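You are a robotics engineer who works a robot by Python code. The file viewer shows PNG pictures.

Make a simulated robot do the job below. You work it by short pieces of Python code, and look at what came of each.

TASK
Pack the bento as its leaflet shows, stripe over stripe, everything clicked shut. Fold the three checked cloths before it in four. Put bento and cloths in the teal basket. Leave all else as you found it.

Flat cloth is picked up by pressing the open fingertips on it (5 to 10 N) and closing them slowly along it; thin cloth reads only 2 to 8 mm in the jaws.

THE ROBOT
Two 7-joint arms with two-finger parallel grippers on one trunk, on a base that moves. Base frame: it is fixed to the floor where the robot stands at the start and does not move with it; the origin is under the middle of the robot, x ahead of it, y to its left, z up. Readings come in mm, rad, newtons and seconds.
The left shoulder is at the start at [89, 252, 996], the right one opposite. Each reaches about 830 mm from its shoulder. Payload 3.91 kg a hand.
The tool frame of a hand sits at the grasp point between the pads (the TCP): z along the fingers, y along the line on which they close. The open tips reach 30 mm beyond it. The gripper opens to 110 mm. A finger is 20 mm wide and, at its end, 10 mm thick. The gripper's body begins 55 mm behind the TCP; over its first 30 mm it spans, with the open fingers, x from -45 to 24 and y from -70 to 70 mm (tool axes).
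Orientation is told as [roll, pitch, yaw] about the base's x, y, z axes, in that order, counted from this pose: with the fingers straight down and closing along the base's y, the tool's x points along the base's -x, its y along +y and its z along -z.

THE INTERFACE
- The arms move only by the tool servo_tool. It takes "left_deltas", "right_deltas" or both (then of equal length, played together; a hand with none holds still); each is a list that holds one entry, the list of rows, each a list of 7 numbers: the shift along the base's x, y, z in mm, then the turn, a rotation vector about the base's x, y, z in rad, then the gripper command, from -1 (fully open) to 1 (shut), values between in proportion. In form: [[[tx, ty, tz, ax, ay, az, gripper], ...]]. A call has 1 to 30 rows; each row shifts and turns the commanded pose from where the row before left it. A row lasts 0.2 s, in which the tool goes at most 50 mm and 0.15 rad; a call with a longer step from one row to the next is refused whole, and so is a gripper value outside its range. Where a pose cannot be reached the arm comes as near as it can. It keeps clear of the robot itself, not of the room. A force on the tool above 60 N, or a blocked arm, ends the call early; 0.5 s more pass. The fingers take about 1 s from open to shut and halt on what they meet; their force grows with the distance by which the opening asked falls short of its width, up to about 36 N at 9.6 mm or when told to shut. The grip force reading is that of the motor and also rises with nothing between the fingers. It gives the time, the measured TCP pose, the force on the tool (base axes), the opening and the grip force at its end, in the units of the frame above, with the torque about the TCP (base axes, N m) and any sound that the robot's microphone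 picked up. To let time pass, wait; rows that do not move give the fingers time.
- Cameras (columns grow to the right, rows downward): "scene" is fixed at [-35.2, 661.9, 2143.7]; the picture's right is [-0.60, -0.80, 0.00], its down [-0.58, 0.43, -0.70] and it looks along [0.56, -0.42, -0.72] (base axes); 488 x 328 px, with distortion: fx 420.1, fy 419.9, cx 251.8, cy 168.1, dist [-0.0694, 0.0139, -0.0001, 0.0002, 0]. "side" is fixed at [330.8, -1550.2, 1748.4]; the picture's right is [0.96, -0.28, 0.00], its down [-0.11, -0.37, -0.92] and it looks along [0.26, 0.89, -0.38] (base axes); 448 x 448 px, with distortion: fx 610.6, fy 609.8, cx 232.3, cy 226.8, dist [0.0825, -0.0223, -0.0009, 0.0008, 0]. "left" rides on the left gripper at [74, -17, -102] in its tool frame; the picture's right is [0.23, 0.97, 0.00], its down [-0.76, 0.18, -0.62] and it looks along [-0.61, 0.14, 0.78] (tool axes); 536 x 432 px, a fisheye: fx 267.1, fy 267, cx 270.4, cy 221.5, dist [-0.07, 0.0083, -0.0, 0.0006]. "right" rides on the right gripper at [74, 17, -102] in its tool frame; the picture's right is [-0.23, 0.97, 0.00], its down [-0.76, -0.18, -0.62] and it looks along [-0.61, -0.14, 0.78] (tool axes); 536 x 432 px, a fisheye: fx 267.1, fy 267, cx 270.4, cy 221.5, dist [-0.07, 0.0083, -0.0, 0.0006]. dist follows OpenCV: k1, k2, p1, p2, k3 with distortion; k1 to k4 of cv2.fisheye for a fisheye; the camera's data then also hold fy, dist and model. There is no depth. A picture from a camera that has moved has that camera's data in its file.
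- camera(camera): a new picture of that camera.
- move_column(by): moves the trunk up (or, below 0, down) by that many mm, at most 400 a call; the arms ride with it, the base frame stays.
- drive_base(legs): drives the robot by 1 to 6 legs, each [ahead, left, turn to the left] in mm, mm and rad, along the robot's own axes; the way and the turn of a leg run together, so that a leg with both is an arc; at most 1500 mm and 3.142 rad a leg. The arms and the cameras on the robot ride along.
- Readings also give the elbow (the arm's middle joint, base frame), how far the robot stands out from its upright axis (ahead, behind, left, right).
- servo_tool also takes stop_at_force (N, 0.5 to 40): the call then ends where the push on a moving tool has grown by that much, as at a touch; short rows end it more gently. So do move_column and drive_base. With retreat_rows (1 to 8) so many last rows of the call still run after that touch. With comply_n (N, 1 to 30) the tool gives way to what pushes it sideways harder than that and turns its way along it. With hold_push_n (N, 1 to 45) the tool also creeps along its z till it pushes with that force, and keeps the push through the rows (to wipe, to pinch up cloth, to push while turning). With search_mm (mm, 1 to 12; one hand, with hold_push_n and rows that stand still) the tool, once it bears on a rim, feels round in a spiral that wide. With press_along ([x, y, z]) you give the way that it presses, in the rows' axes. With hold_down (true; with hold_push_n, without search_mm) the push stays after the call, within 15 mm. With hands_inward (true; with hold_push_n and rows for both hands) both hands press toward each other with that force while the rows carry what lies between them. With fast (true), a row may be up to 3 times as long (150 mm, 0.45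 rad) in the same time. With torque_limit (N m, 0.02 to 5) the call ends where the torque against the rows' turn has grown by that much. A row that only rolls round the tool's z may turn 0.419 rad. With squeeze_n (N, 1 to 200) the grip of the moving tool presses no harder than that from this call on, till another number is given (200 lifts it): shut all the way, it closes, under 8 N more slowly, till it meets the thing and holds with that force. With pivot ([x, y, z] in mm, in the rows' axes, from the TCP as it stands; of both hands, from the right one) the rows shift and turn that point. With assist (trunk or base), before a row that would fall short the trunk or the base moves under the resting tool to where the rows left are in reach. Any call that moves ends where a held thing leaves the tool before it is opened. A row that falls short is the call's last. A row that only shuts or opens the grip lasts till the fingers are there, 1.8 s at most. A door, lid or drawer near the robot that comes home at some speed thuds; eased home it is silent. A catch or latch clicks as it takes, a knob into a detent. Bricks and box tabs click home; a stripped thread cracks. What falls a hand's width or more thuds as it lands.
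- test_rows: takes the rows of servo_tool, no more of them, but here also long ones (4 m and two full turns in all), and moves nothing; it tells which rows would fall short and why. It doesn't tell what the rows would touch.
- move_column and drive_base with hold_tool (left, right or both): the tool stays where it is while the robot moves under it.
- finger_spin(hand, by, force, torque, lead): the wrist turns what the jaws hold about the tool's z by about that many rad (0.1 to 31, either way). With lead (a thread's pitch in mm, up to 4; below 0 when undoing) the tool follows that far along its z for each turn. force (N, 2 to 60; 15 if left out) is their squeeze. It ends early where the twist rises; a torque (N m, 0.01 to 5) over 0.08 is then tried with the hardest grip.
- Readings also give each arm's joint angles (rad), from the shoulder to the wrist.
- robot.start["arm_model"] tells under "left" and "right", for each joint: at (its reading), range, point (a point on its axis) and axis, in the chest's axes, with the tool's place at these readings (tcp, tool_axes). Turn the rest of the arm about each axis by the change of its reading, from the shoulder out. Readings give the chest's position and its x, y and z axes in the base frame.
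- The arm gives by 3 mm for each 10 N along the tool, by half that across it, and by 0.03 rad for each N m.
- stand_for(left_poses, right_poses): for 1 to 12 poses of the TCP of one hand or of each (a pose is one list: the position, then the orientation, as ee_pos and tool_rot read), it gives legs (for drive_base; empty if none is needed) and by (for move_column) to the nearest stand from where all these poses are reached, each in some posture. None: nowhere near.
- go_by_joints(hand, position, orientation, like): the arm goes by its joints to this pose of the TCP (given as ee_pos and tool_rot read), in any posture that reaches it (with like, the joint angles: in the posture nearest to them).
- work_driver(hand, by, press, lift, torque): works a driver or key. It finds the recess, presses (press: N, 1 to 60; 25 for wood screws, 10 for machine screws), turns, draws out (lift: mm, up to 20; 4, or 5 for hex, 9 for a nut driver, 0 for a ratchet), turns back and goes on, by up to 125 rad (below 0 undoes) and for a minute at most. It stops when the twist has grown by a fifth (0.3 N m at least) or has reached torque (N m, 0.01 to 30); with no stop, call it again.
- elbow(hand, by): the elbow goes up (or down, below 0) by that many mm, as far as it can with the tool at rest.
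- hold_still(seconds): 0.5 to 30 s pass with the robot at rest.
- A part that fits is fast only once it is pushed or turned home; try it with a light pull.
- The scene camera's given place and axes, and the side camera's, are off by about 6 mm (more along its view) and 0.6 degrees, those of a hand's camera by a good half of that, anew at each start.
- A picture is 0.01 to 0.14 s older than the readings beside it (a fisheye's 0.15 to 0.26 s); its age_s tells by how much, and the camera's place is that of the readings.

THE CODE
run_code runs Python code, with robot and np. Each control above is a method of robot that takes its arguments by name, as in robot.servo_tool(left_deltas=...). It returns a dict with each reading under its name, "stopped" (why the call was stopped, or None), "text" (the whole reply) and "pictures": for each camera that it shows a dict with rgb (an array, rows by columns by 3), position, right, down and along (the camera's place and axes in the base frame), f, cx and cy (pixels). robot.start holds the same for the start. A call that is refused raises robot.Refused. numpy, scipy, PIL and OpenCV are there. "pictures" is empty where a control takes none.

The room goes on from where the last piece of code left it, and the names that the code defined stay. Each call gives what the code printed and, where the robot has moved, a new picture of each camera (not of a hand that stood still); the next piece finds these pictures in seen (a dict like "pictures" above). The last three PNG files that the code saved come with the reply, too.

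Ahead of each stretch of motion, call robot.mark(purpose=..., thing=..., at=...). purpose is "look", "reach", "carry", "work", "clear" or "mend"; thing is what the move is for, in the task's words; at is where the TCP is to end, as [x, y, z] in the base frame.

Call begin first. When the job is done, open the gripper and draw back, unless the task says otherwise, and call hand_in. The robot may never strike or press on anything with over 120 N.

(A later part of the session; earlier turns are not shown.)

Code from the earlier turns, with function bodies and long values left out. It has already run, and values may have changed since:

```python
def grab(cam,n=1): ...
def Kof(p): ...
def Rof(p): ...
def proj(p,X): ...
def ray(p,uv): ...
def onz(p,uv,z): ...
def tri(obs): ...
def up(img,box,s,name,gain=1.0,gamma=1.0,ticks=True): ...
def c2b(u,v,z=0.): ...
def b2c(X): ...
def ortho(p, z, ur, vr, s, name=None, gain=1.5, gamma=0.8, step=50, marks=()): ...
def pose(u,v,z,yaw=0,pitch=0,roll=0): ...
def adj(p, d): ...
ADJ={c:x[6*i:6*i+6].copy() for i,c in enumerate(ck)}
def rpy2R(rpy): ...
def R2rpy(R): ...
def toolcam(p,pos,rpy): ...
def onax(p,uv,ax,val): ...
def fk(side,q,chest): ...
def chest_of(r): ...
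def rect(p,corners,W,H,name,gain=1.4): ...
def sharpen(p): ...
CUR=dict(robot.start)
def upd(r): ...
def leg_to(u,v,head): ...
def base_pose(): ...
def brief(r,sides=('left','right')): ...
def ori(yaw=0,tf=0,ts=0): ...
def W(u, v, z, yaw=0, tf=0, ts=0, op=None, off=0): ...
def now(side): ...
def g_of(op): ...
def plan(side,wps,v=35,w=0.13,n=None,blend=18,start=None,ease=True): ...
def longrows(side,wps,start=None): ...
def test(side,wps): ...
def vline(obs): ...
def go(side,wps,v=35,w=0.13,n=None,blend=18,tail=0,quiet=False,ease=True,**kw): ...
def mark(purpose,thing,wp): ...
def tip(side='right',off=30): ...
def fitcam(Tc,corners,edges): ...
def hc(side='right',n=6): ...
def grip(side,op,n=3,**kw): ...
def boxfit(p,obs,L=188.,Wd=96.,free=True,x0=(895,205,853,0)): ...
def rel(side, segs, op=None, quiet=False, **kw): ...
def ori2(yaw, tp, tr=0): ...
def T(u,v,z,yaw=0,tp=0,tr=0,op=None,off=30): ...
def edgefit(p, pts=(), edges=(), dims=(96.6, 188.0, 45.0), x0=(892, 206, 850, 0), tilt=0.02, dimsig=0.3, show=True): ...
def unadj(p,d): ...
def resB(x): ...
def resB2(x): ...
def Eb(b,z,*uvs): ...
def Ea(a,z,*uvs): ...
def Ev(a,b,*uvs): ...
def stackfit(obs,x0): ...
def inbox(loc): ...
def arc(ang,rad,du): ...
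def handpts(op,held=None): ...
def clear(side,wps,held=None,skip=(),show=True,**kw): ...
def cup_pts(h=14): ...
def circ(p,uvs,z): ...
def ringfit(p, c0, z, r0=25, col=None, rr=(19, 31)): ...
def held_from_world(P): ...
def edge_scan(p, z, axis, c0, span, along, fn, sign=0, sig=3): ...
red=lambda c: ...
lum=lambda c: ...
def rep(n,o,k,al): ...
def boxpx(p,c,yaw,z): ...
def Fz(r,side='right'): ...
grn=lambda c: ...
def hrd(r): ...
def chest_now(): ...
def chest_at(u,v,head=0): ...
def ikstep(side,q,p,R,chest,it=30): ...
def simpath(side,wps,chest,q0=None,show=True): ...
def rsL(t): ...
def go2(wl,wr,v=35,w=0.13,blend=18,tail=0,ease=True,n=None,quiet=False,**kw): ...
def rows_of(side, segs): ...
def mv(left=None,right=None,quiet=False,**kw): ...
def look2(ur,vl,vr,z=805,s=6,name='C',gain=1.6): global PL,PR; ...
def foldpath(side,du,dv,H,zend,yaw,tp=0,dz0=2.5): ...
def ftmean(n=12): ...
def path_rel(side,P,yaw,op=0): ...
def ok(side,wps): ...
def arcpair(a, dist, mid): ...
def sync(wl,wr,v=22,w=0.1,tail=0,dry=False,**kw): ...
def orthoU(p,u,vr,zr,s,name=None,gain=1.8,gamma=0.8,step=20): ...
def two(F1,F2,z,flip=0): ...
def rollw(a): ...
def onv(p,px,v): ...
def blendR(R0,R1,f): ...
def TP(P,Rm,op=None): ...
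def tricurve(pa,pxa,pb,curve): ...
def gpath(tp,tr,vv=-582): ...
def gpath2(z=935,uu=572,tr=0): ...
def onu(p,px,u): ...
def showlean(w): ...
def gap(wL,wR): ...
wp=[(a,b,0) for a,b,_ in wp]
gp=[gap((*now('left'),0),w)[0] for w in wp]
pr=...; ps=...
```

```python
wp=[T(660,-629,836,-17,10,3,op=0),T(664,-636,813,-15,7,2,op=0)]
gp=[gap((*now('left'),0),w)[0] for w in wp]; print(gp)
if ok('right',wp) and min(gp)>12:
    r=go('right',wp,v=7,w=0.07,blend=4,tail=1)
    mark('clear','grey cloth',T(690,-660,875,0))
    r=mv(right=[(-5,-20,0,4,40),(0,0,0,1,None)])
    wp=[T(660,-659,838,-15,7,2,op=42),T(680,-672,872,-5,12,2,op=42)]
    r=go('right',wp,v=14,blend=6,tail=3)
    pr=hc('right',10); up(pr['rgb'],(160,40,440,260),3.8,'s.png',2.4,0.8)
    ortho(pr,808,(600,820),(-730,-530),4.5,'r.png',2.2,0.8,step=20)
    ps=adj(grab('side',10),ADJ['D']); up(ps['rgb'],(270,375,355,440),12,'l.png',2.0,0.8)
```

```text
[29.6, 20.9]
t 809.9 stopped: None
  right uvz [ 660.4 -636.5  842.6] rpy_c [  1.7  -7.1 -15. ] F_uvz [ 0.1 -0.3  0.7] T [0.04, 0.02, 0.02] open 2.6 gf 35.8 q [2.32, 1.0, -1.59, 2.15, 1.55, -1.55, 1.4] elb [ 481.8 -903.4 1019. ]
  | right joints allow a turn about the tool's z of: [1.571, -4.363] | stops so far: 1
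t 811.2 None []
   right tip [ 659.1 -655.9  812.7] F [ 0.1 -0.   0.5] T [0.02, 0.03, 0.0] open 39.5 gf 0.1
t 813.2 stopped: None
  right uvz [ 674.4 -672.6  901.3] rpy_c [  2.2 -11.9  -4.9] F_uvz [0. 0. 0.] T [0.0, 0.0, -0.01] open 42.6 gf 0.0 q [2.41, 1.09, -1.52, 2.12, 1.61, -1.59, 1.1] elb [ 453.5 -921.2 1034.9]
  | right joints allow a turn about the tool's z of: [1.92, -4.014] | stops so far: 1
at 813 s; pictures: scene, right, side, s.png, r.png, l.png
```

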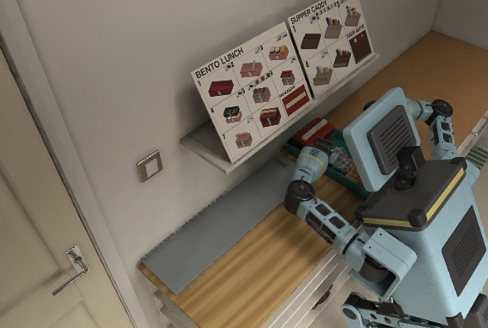

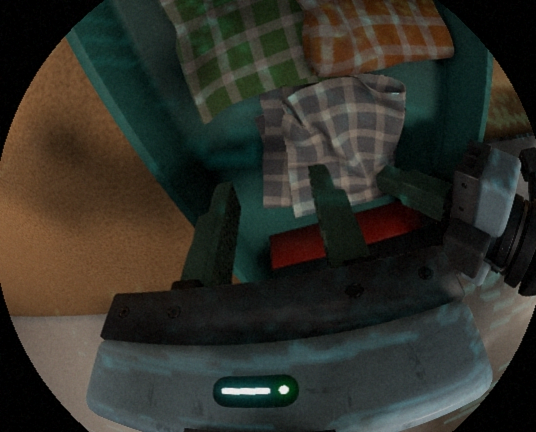

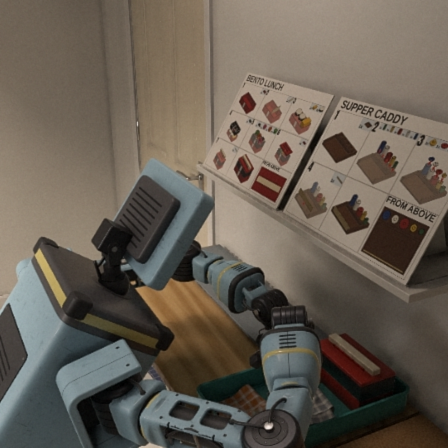

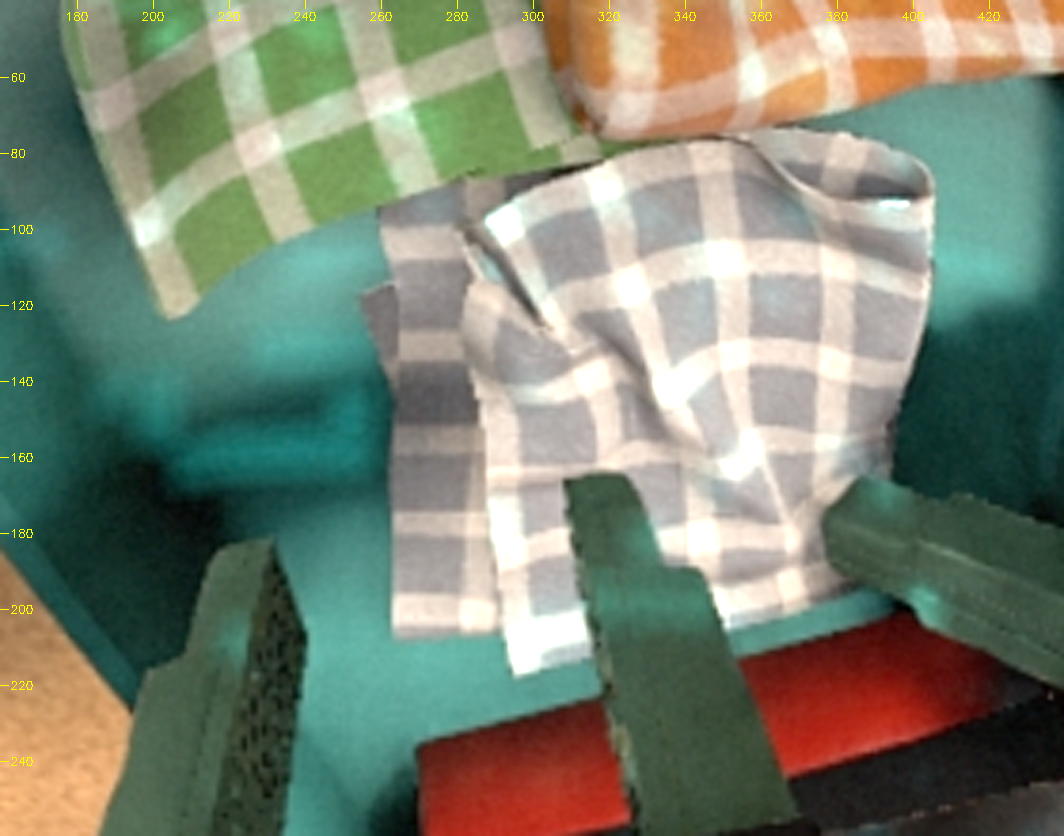

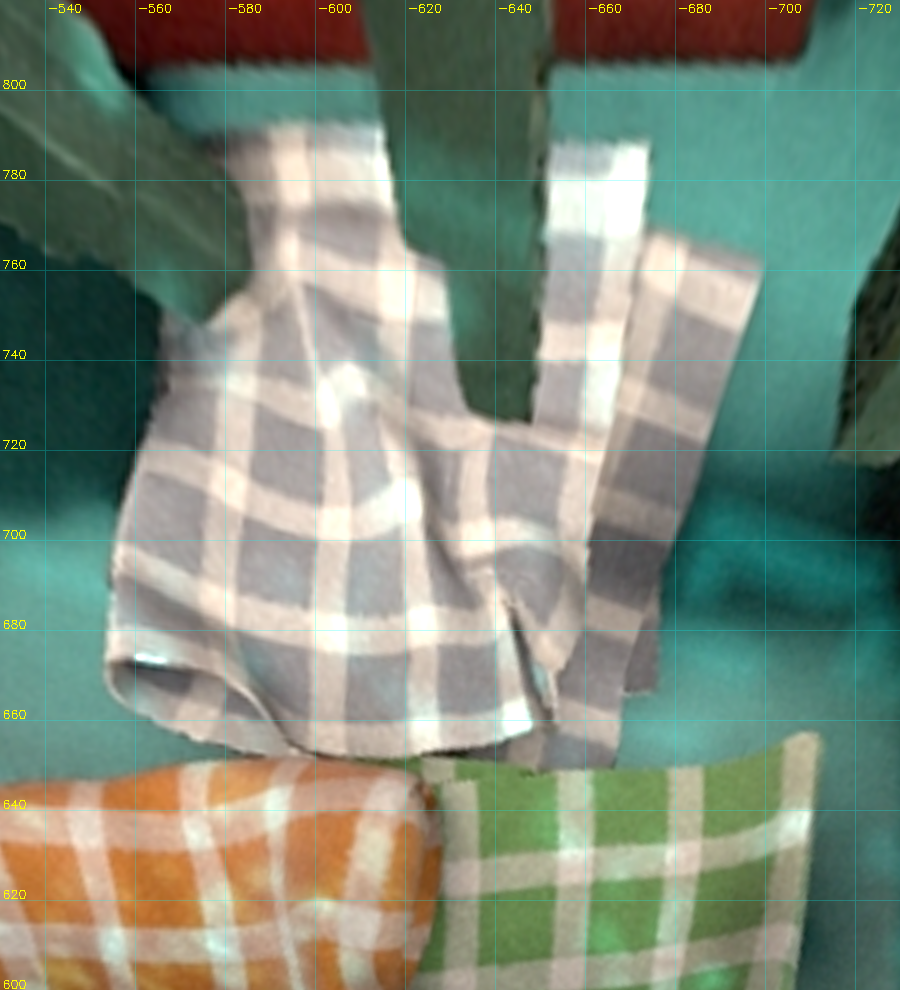

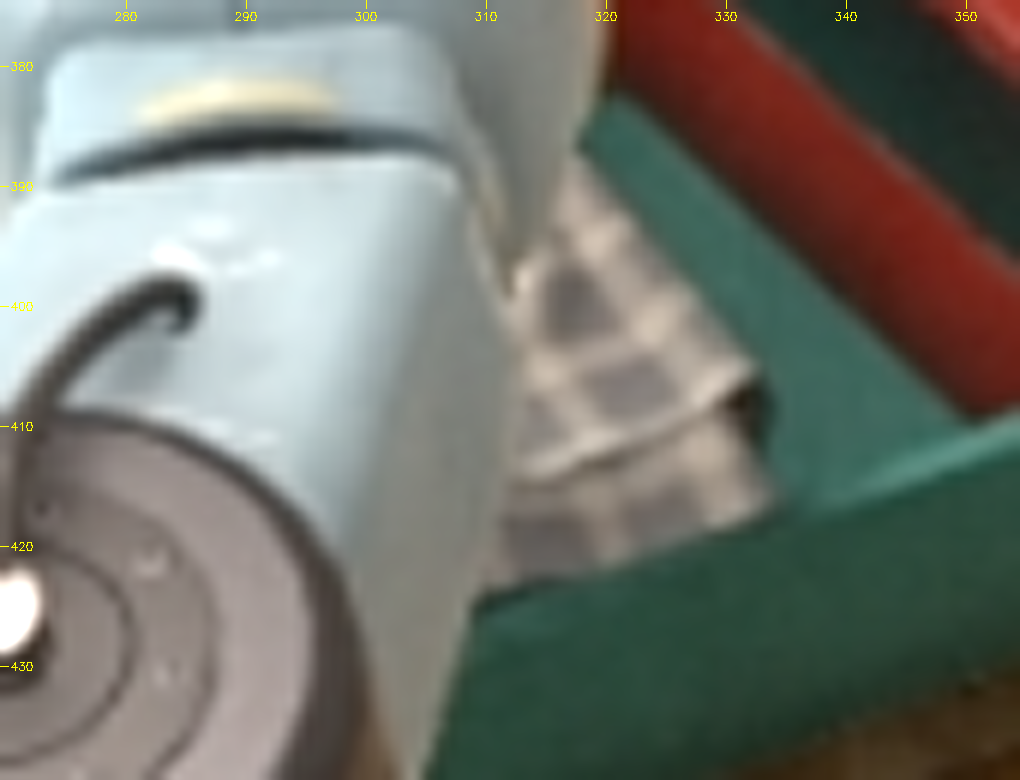

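```python
wl=[T(755,-574,840,270,34,10,op=0),T(748,-545,878,270,32,9,op=10),T(700,-400,905,245,16,5,op=60),T(610,-200,960,200,0,0,op=110)]
wr=[T(680,-675,882,-5,12,2,op=50),T(675,-672,900,-3,10,1,op=70),T(662,-650,935,0,8,0,op=100),T(645,-630,965,0,8,0,op=110)]
print([gap(a,b)[0] for a,b in zip(wl,wr)])
t=robot.test_rows(left_deltas=[longrows('left',wl)],right_deltas=[longrows('right',wr)])['text']; print(t[:300])
c1=clear('left',wl,skip=('counter',)); c2=clear('right',wr,skip=('counter',))
if 'every row' in t and min(c1,c2)>10:
    mark('clear','grey cloth',wl[-1])
    r=sync(wl,wr,v=24,w=0.12,tail=4)
    pr=hc('right',12); ps=adj(grab('side',10),ADJ['D']); pc=adj(grab('scene',10),ADJ['S'])
    ortho(pr,810,(490,830),(-750,-490),3.2,'r.png',2.0,0.8,step=20)
    up(pr['rgb'],(120,0,440,280),3.4,'l.png',2.0,0.8)
    up(ps['rgb'],(190,320,420,448),4.6,'s.png',1.6,0.8)
```

```text
[67.5, 80.5, 164.6, 290.1]
every row is in reach
clearance {'shelf': 23.8, 'bento': 22.4, 'bkL': 18.3}
clearance {}
rows 20 tip distance 132.0 431.0
t 818.1 stopped: None
  left uvz [ 610.  -199.9  989.1] rpy_c [  -0.1   -0.2 -160. ] F_uvz [0.  0.7 1.7] T [-0.09, -0.01, -0.01] open 110.0 gf 0.2 q [2.58, 0.8, -1.42, 2.07, -1.12, 1.81, 1.7] elb [ 520.6   83.4 1095.1]
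  right uvz [ 640.7 -630.3  994.4] rpy_c [-0.  -7.9 -0.1] F_uvz [ 0.4 -0.1 -0.3] T [0.02, 0.04, -0.01] open 109.7 gf 0.0 q [2.59, 0.94, -1.43, 2.06, 1.87, -1.8, 1.16] elb [ 481.3 -890.2 1084.1]
  | left joints allow a turn about the tool's z of: [4.712, -1.396] | right joints allow a turn about the tool's z of: [1.92, -4.189] | stops so far: 1
  tips [ 609.9 -199.9  959.1] [ 644.9 -630.3  964.7]
at 818 s; pictures: scene, right, left, side, r.png, l.png, s.png
```

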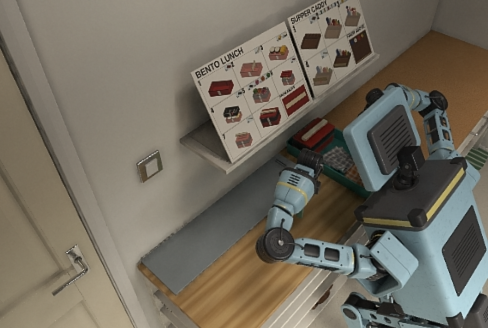

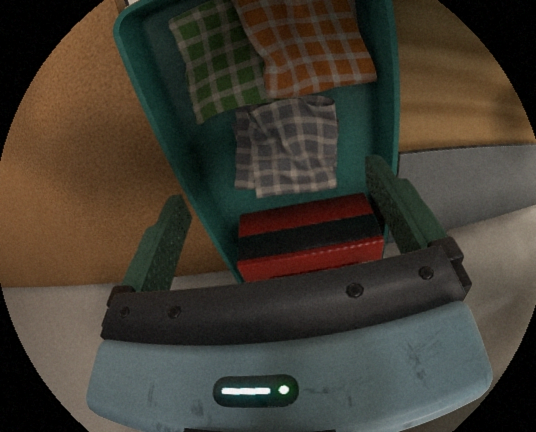

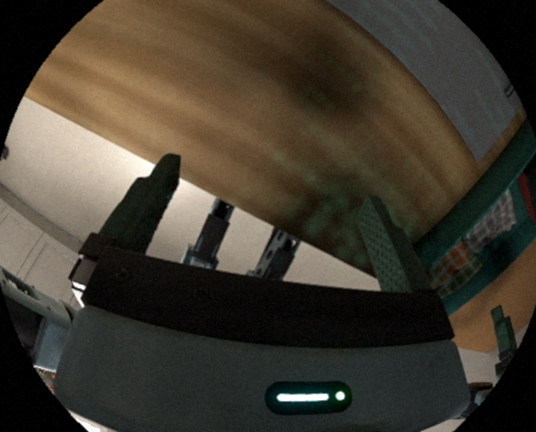

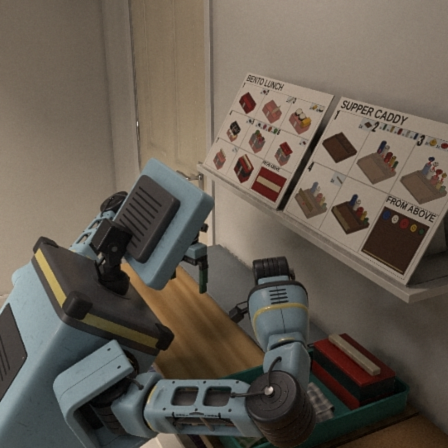

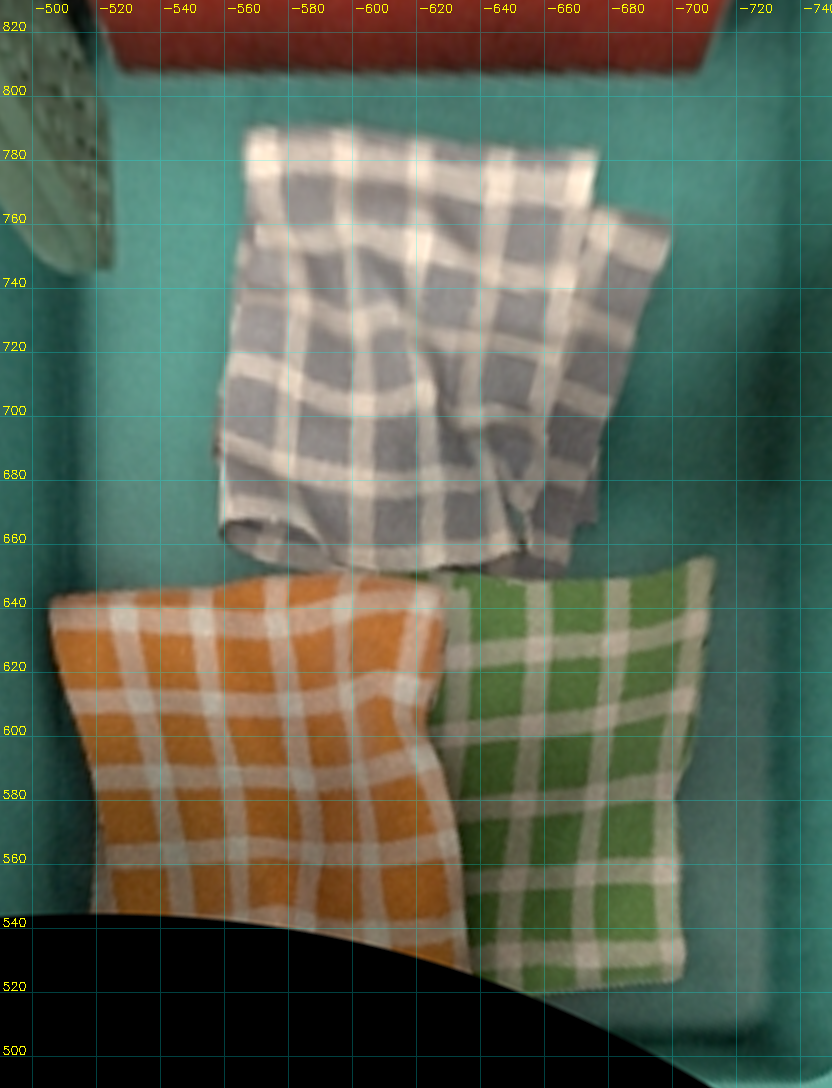

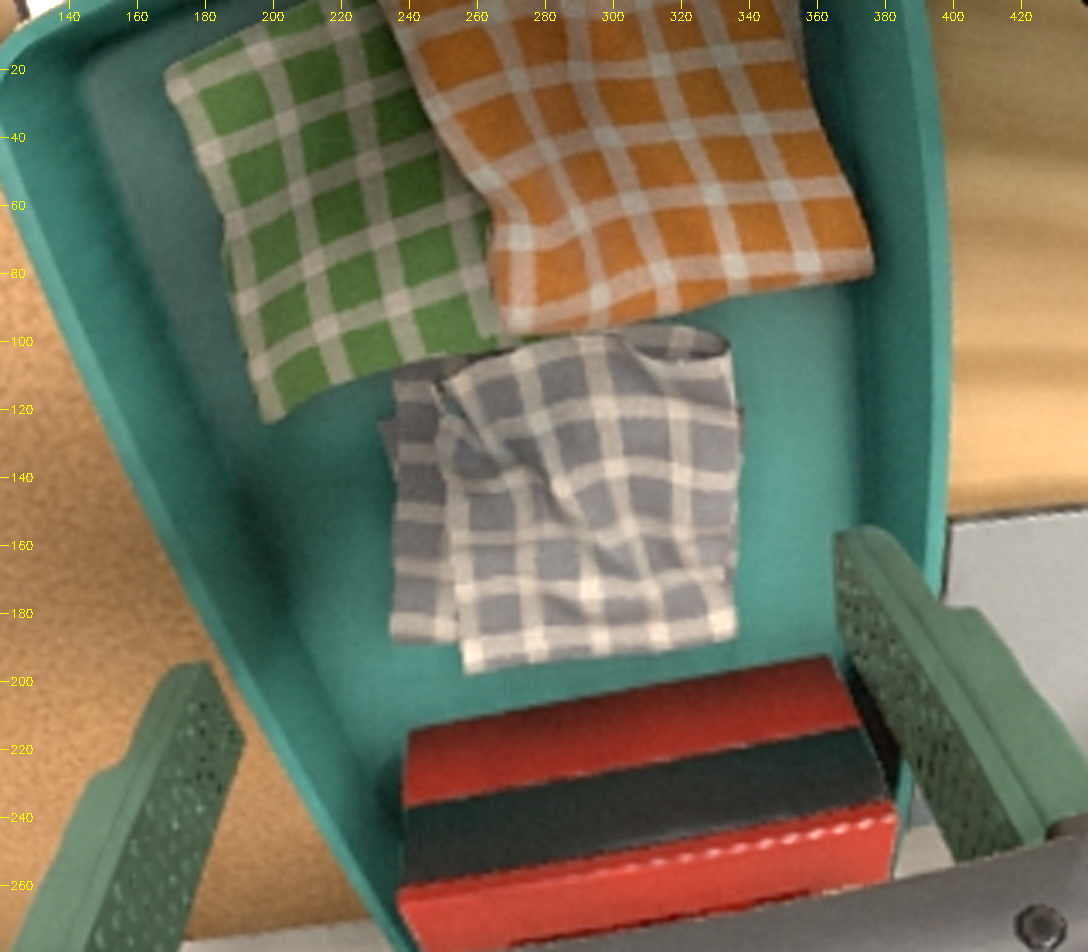

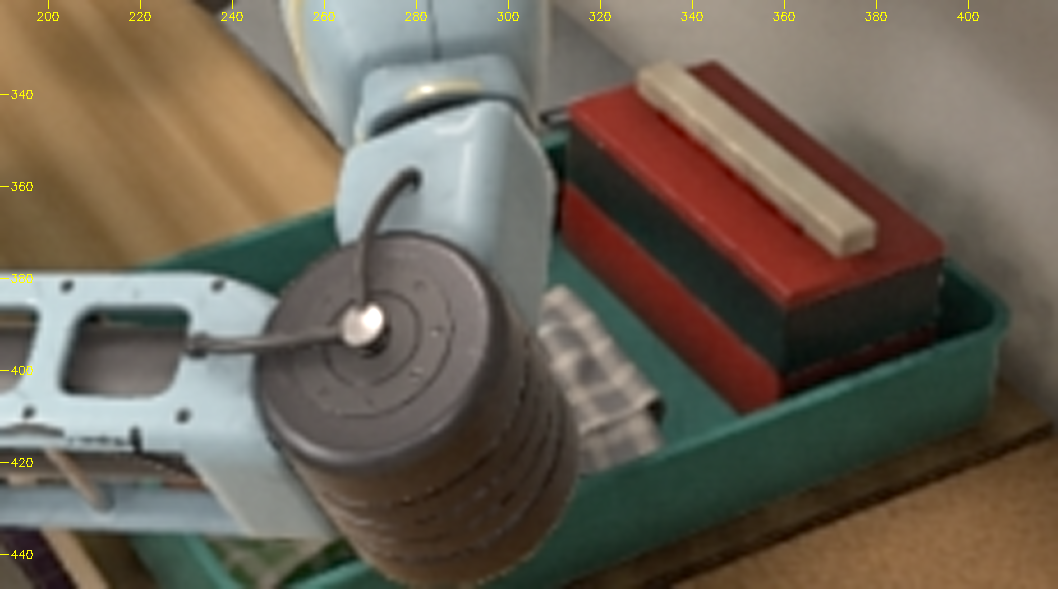

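```python
from PIL import Image
import numpy as np
ims=[]
for c in ["scene","side","left","right"]:
    r=robot.camera(camera=c)
    ims.append(r["pictures"][c]["rgb"])
print(r["text"][:1500])
a=Image.fromarray(np.asarray(ims[0]).astype(np.uint8)); a=a.resize((a.width*3,a.height*3),Image.LANCZOS); a.save("fin_scene.png")
b=Image.fromarray(np.asarray(ims[1]).astype(np.uint8)); b=b.resize((b.width*2,b.height*2),Image.LANCZOS); b.save("fin_side.png")
h=np.hstack([np.asarray(ims[2]),np.asarray(ims[3])]).astype(np.uint8)
h=Image.fromarray(h); h=h.resize((int(h.width*1.5),int(h.height*1.5)),Image.LANCZOS); h.save("fin_hands.png")
```

```text
taken
at 818 s; pictures: fin_scene.png, fin_side.png, fin_hands.png
```

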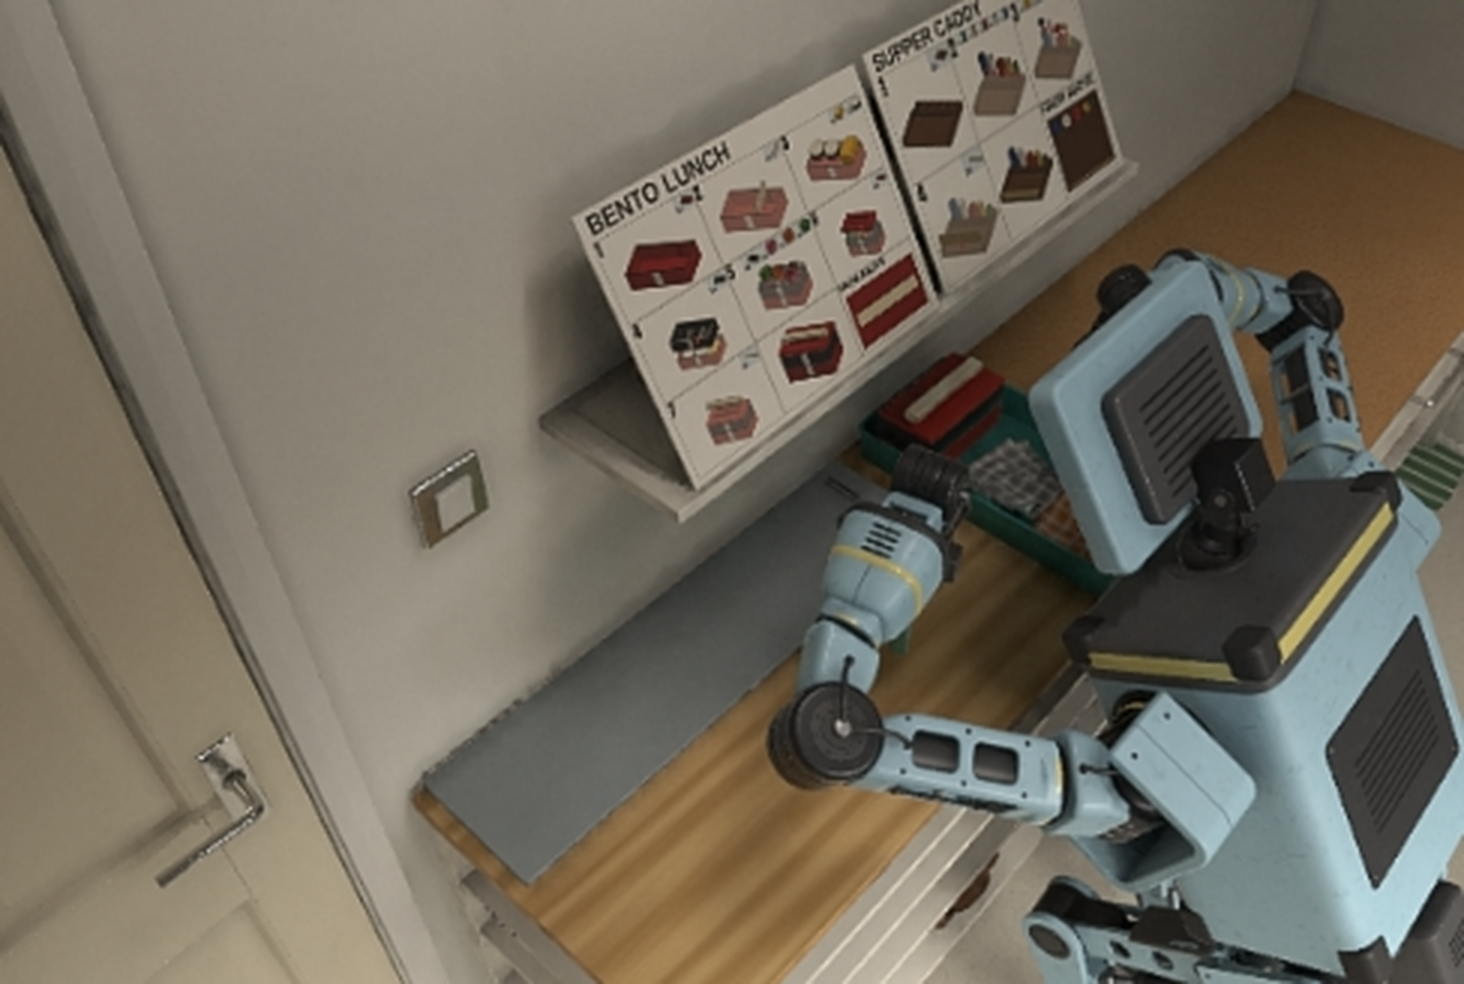

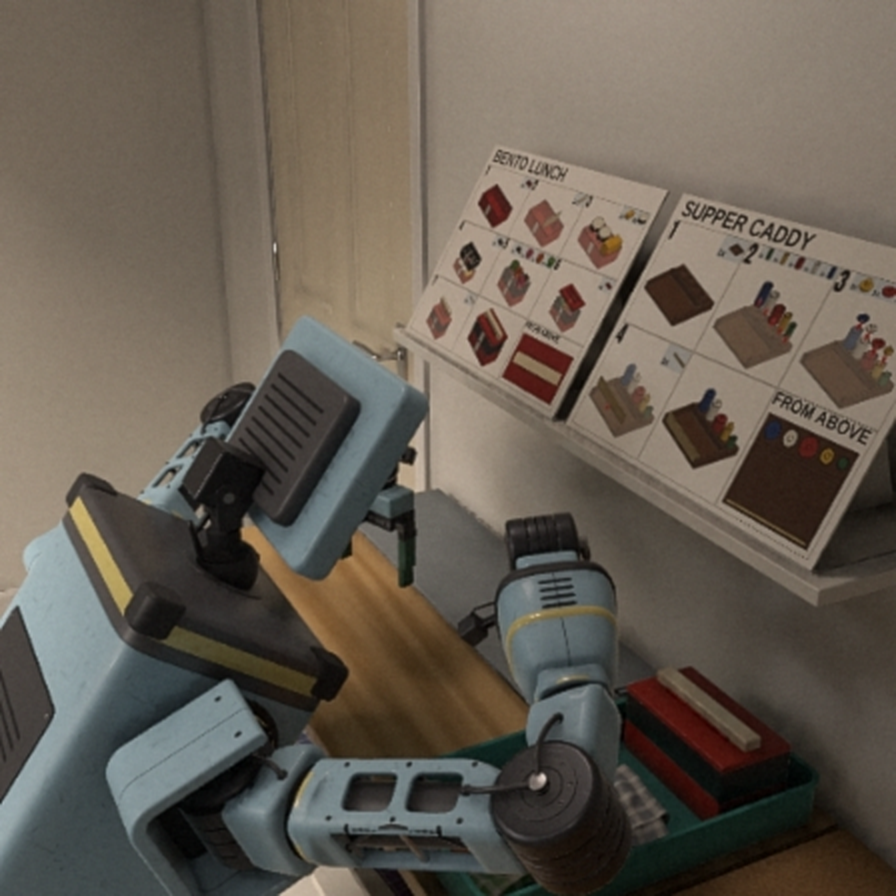

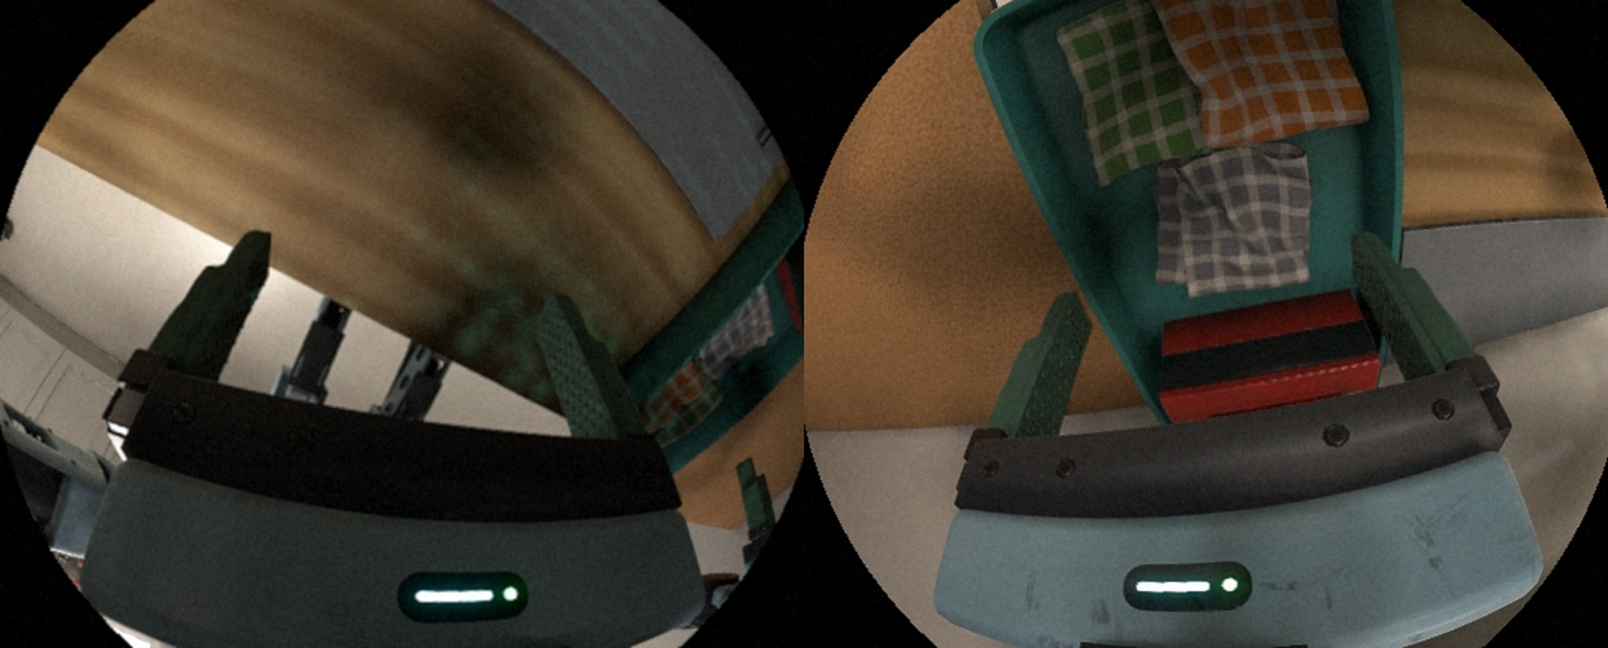

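Request:
hand_in()

```text
Handed in.
```

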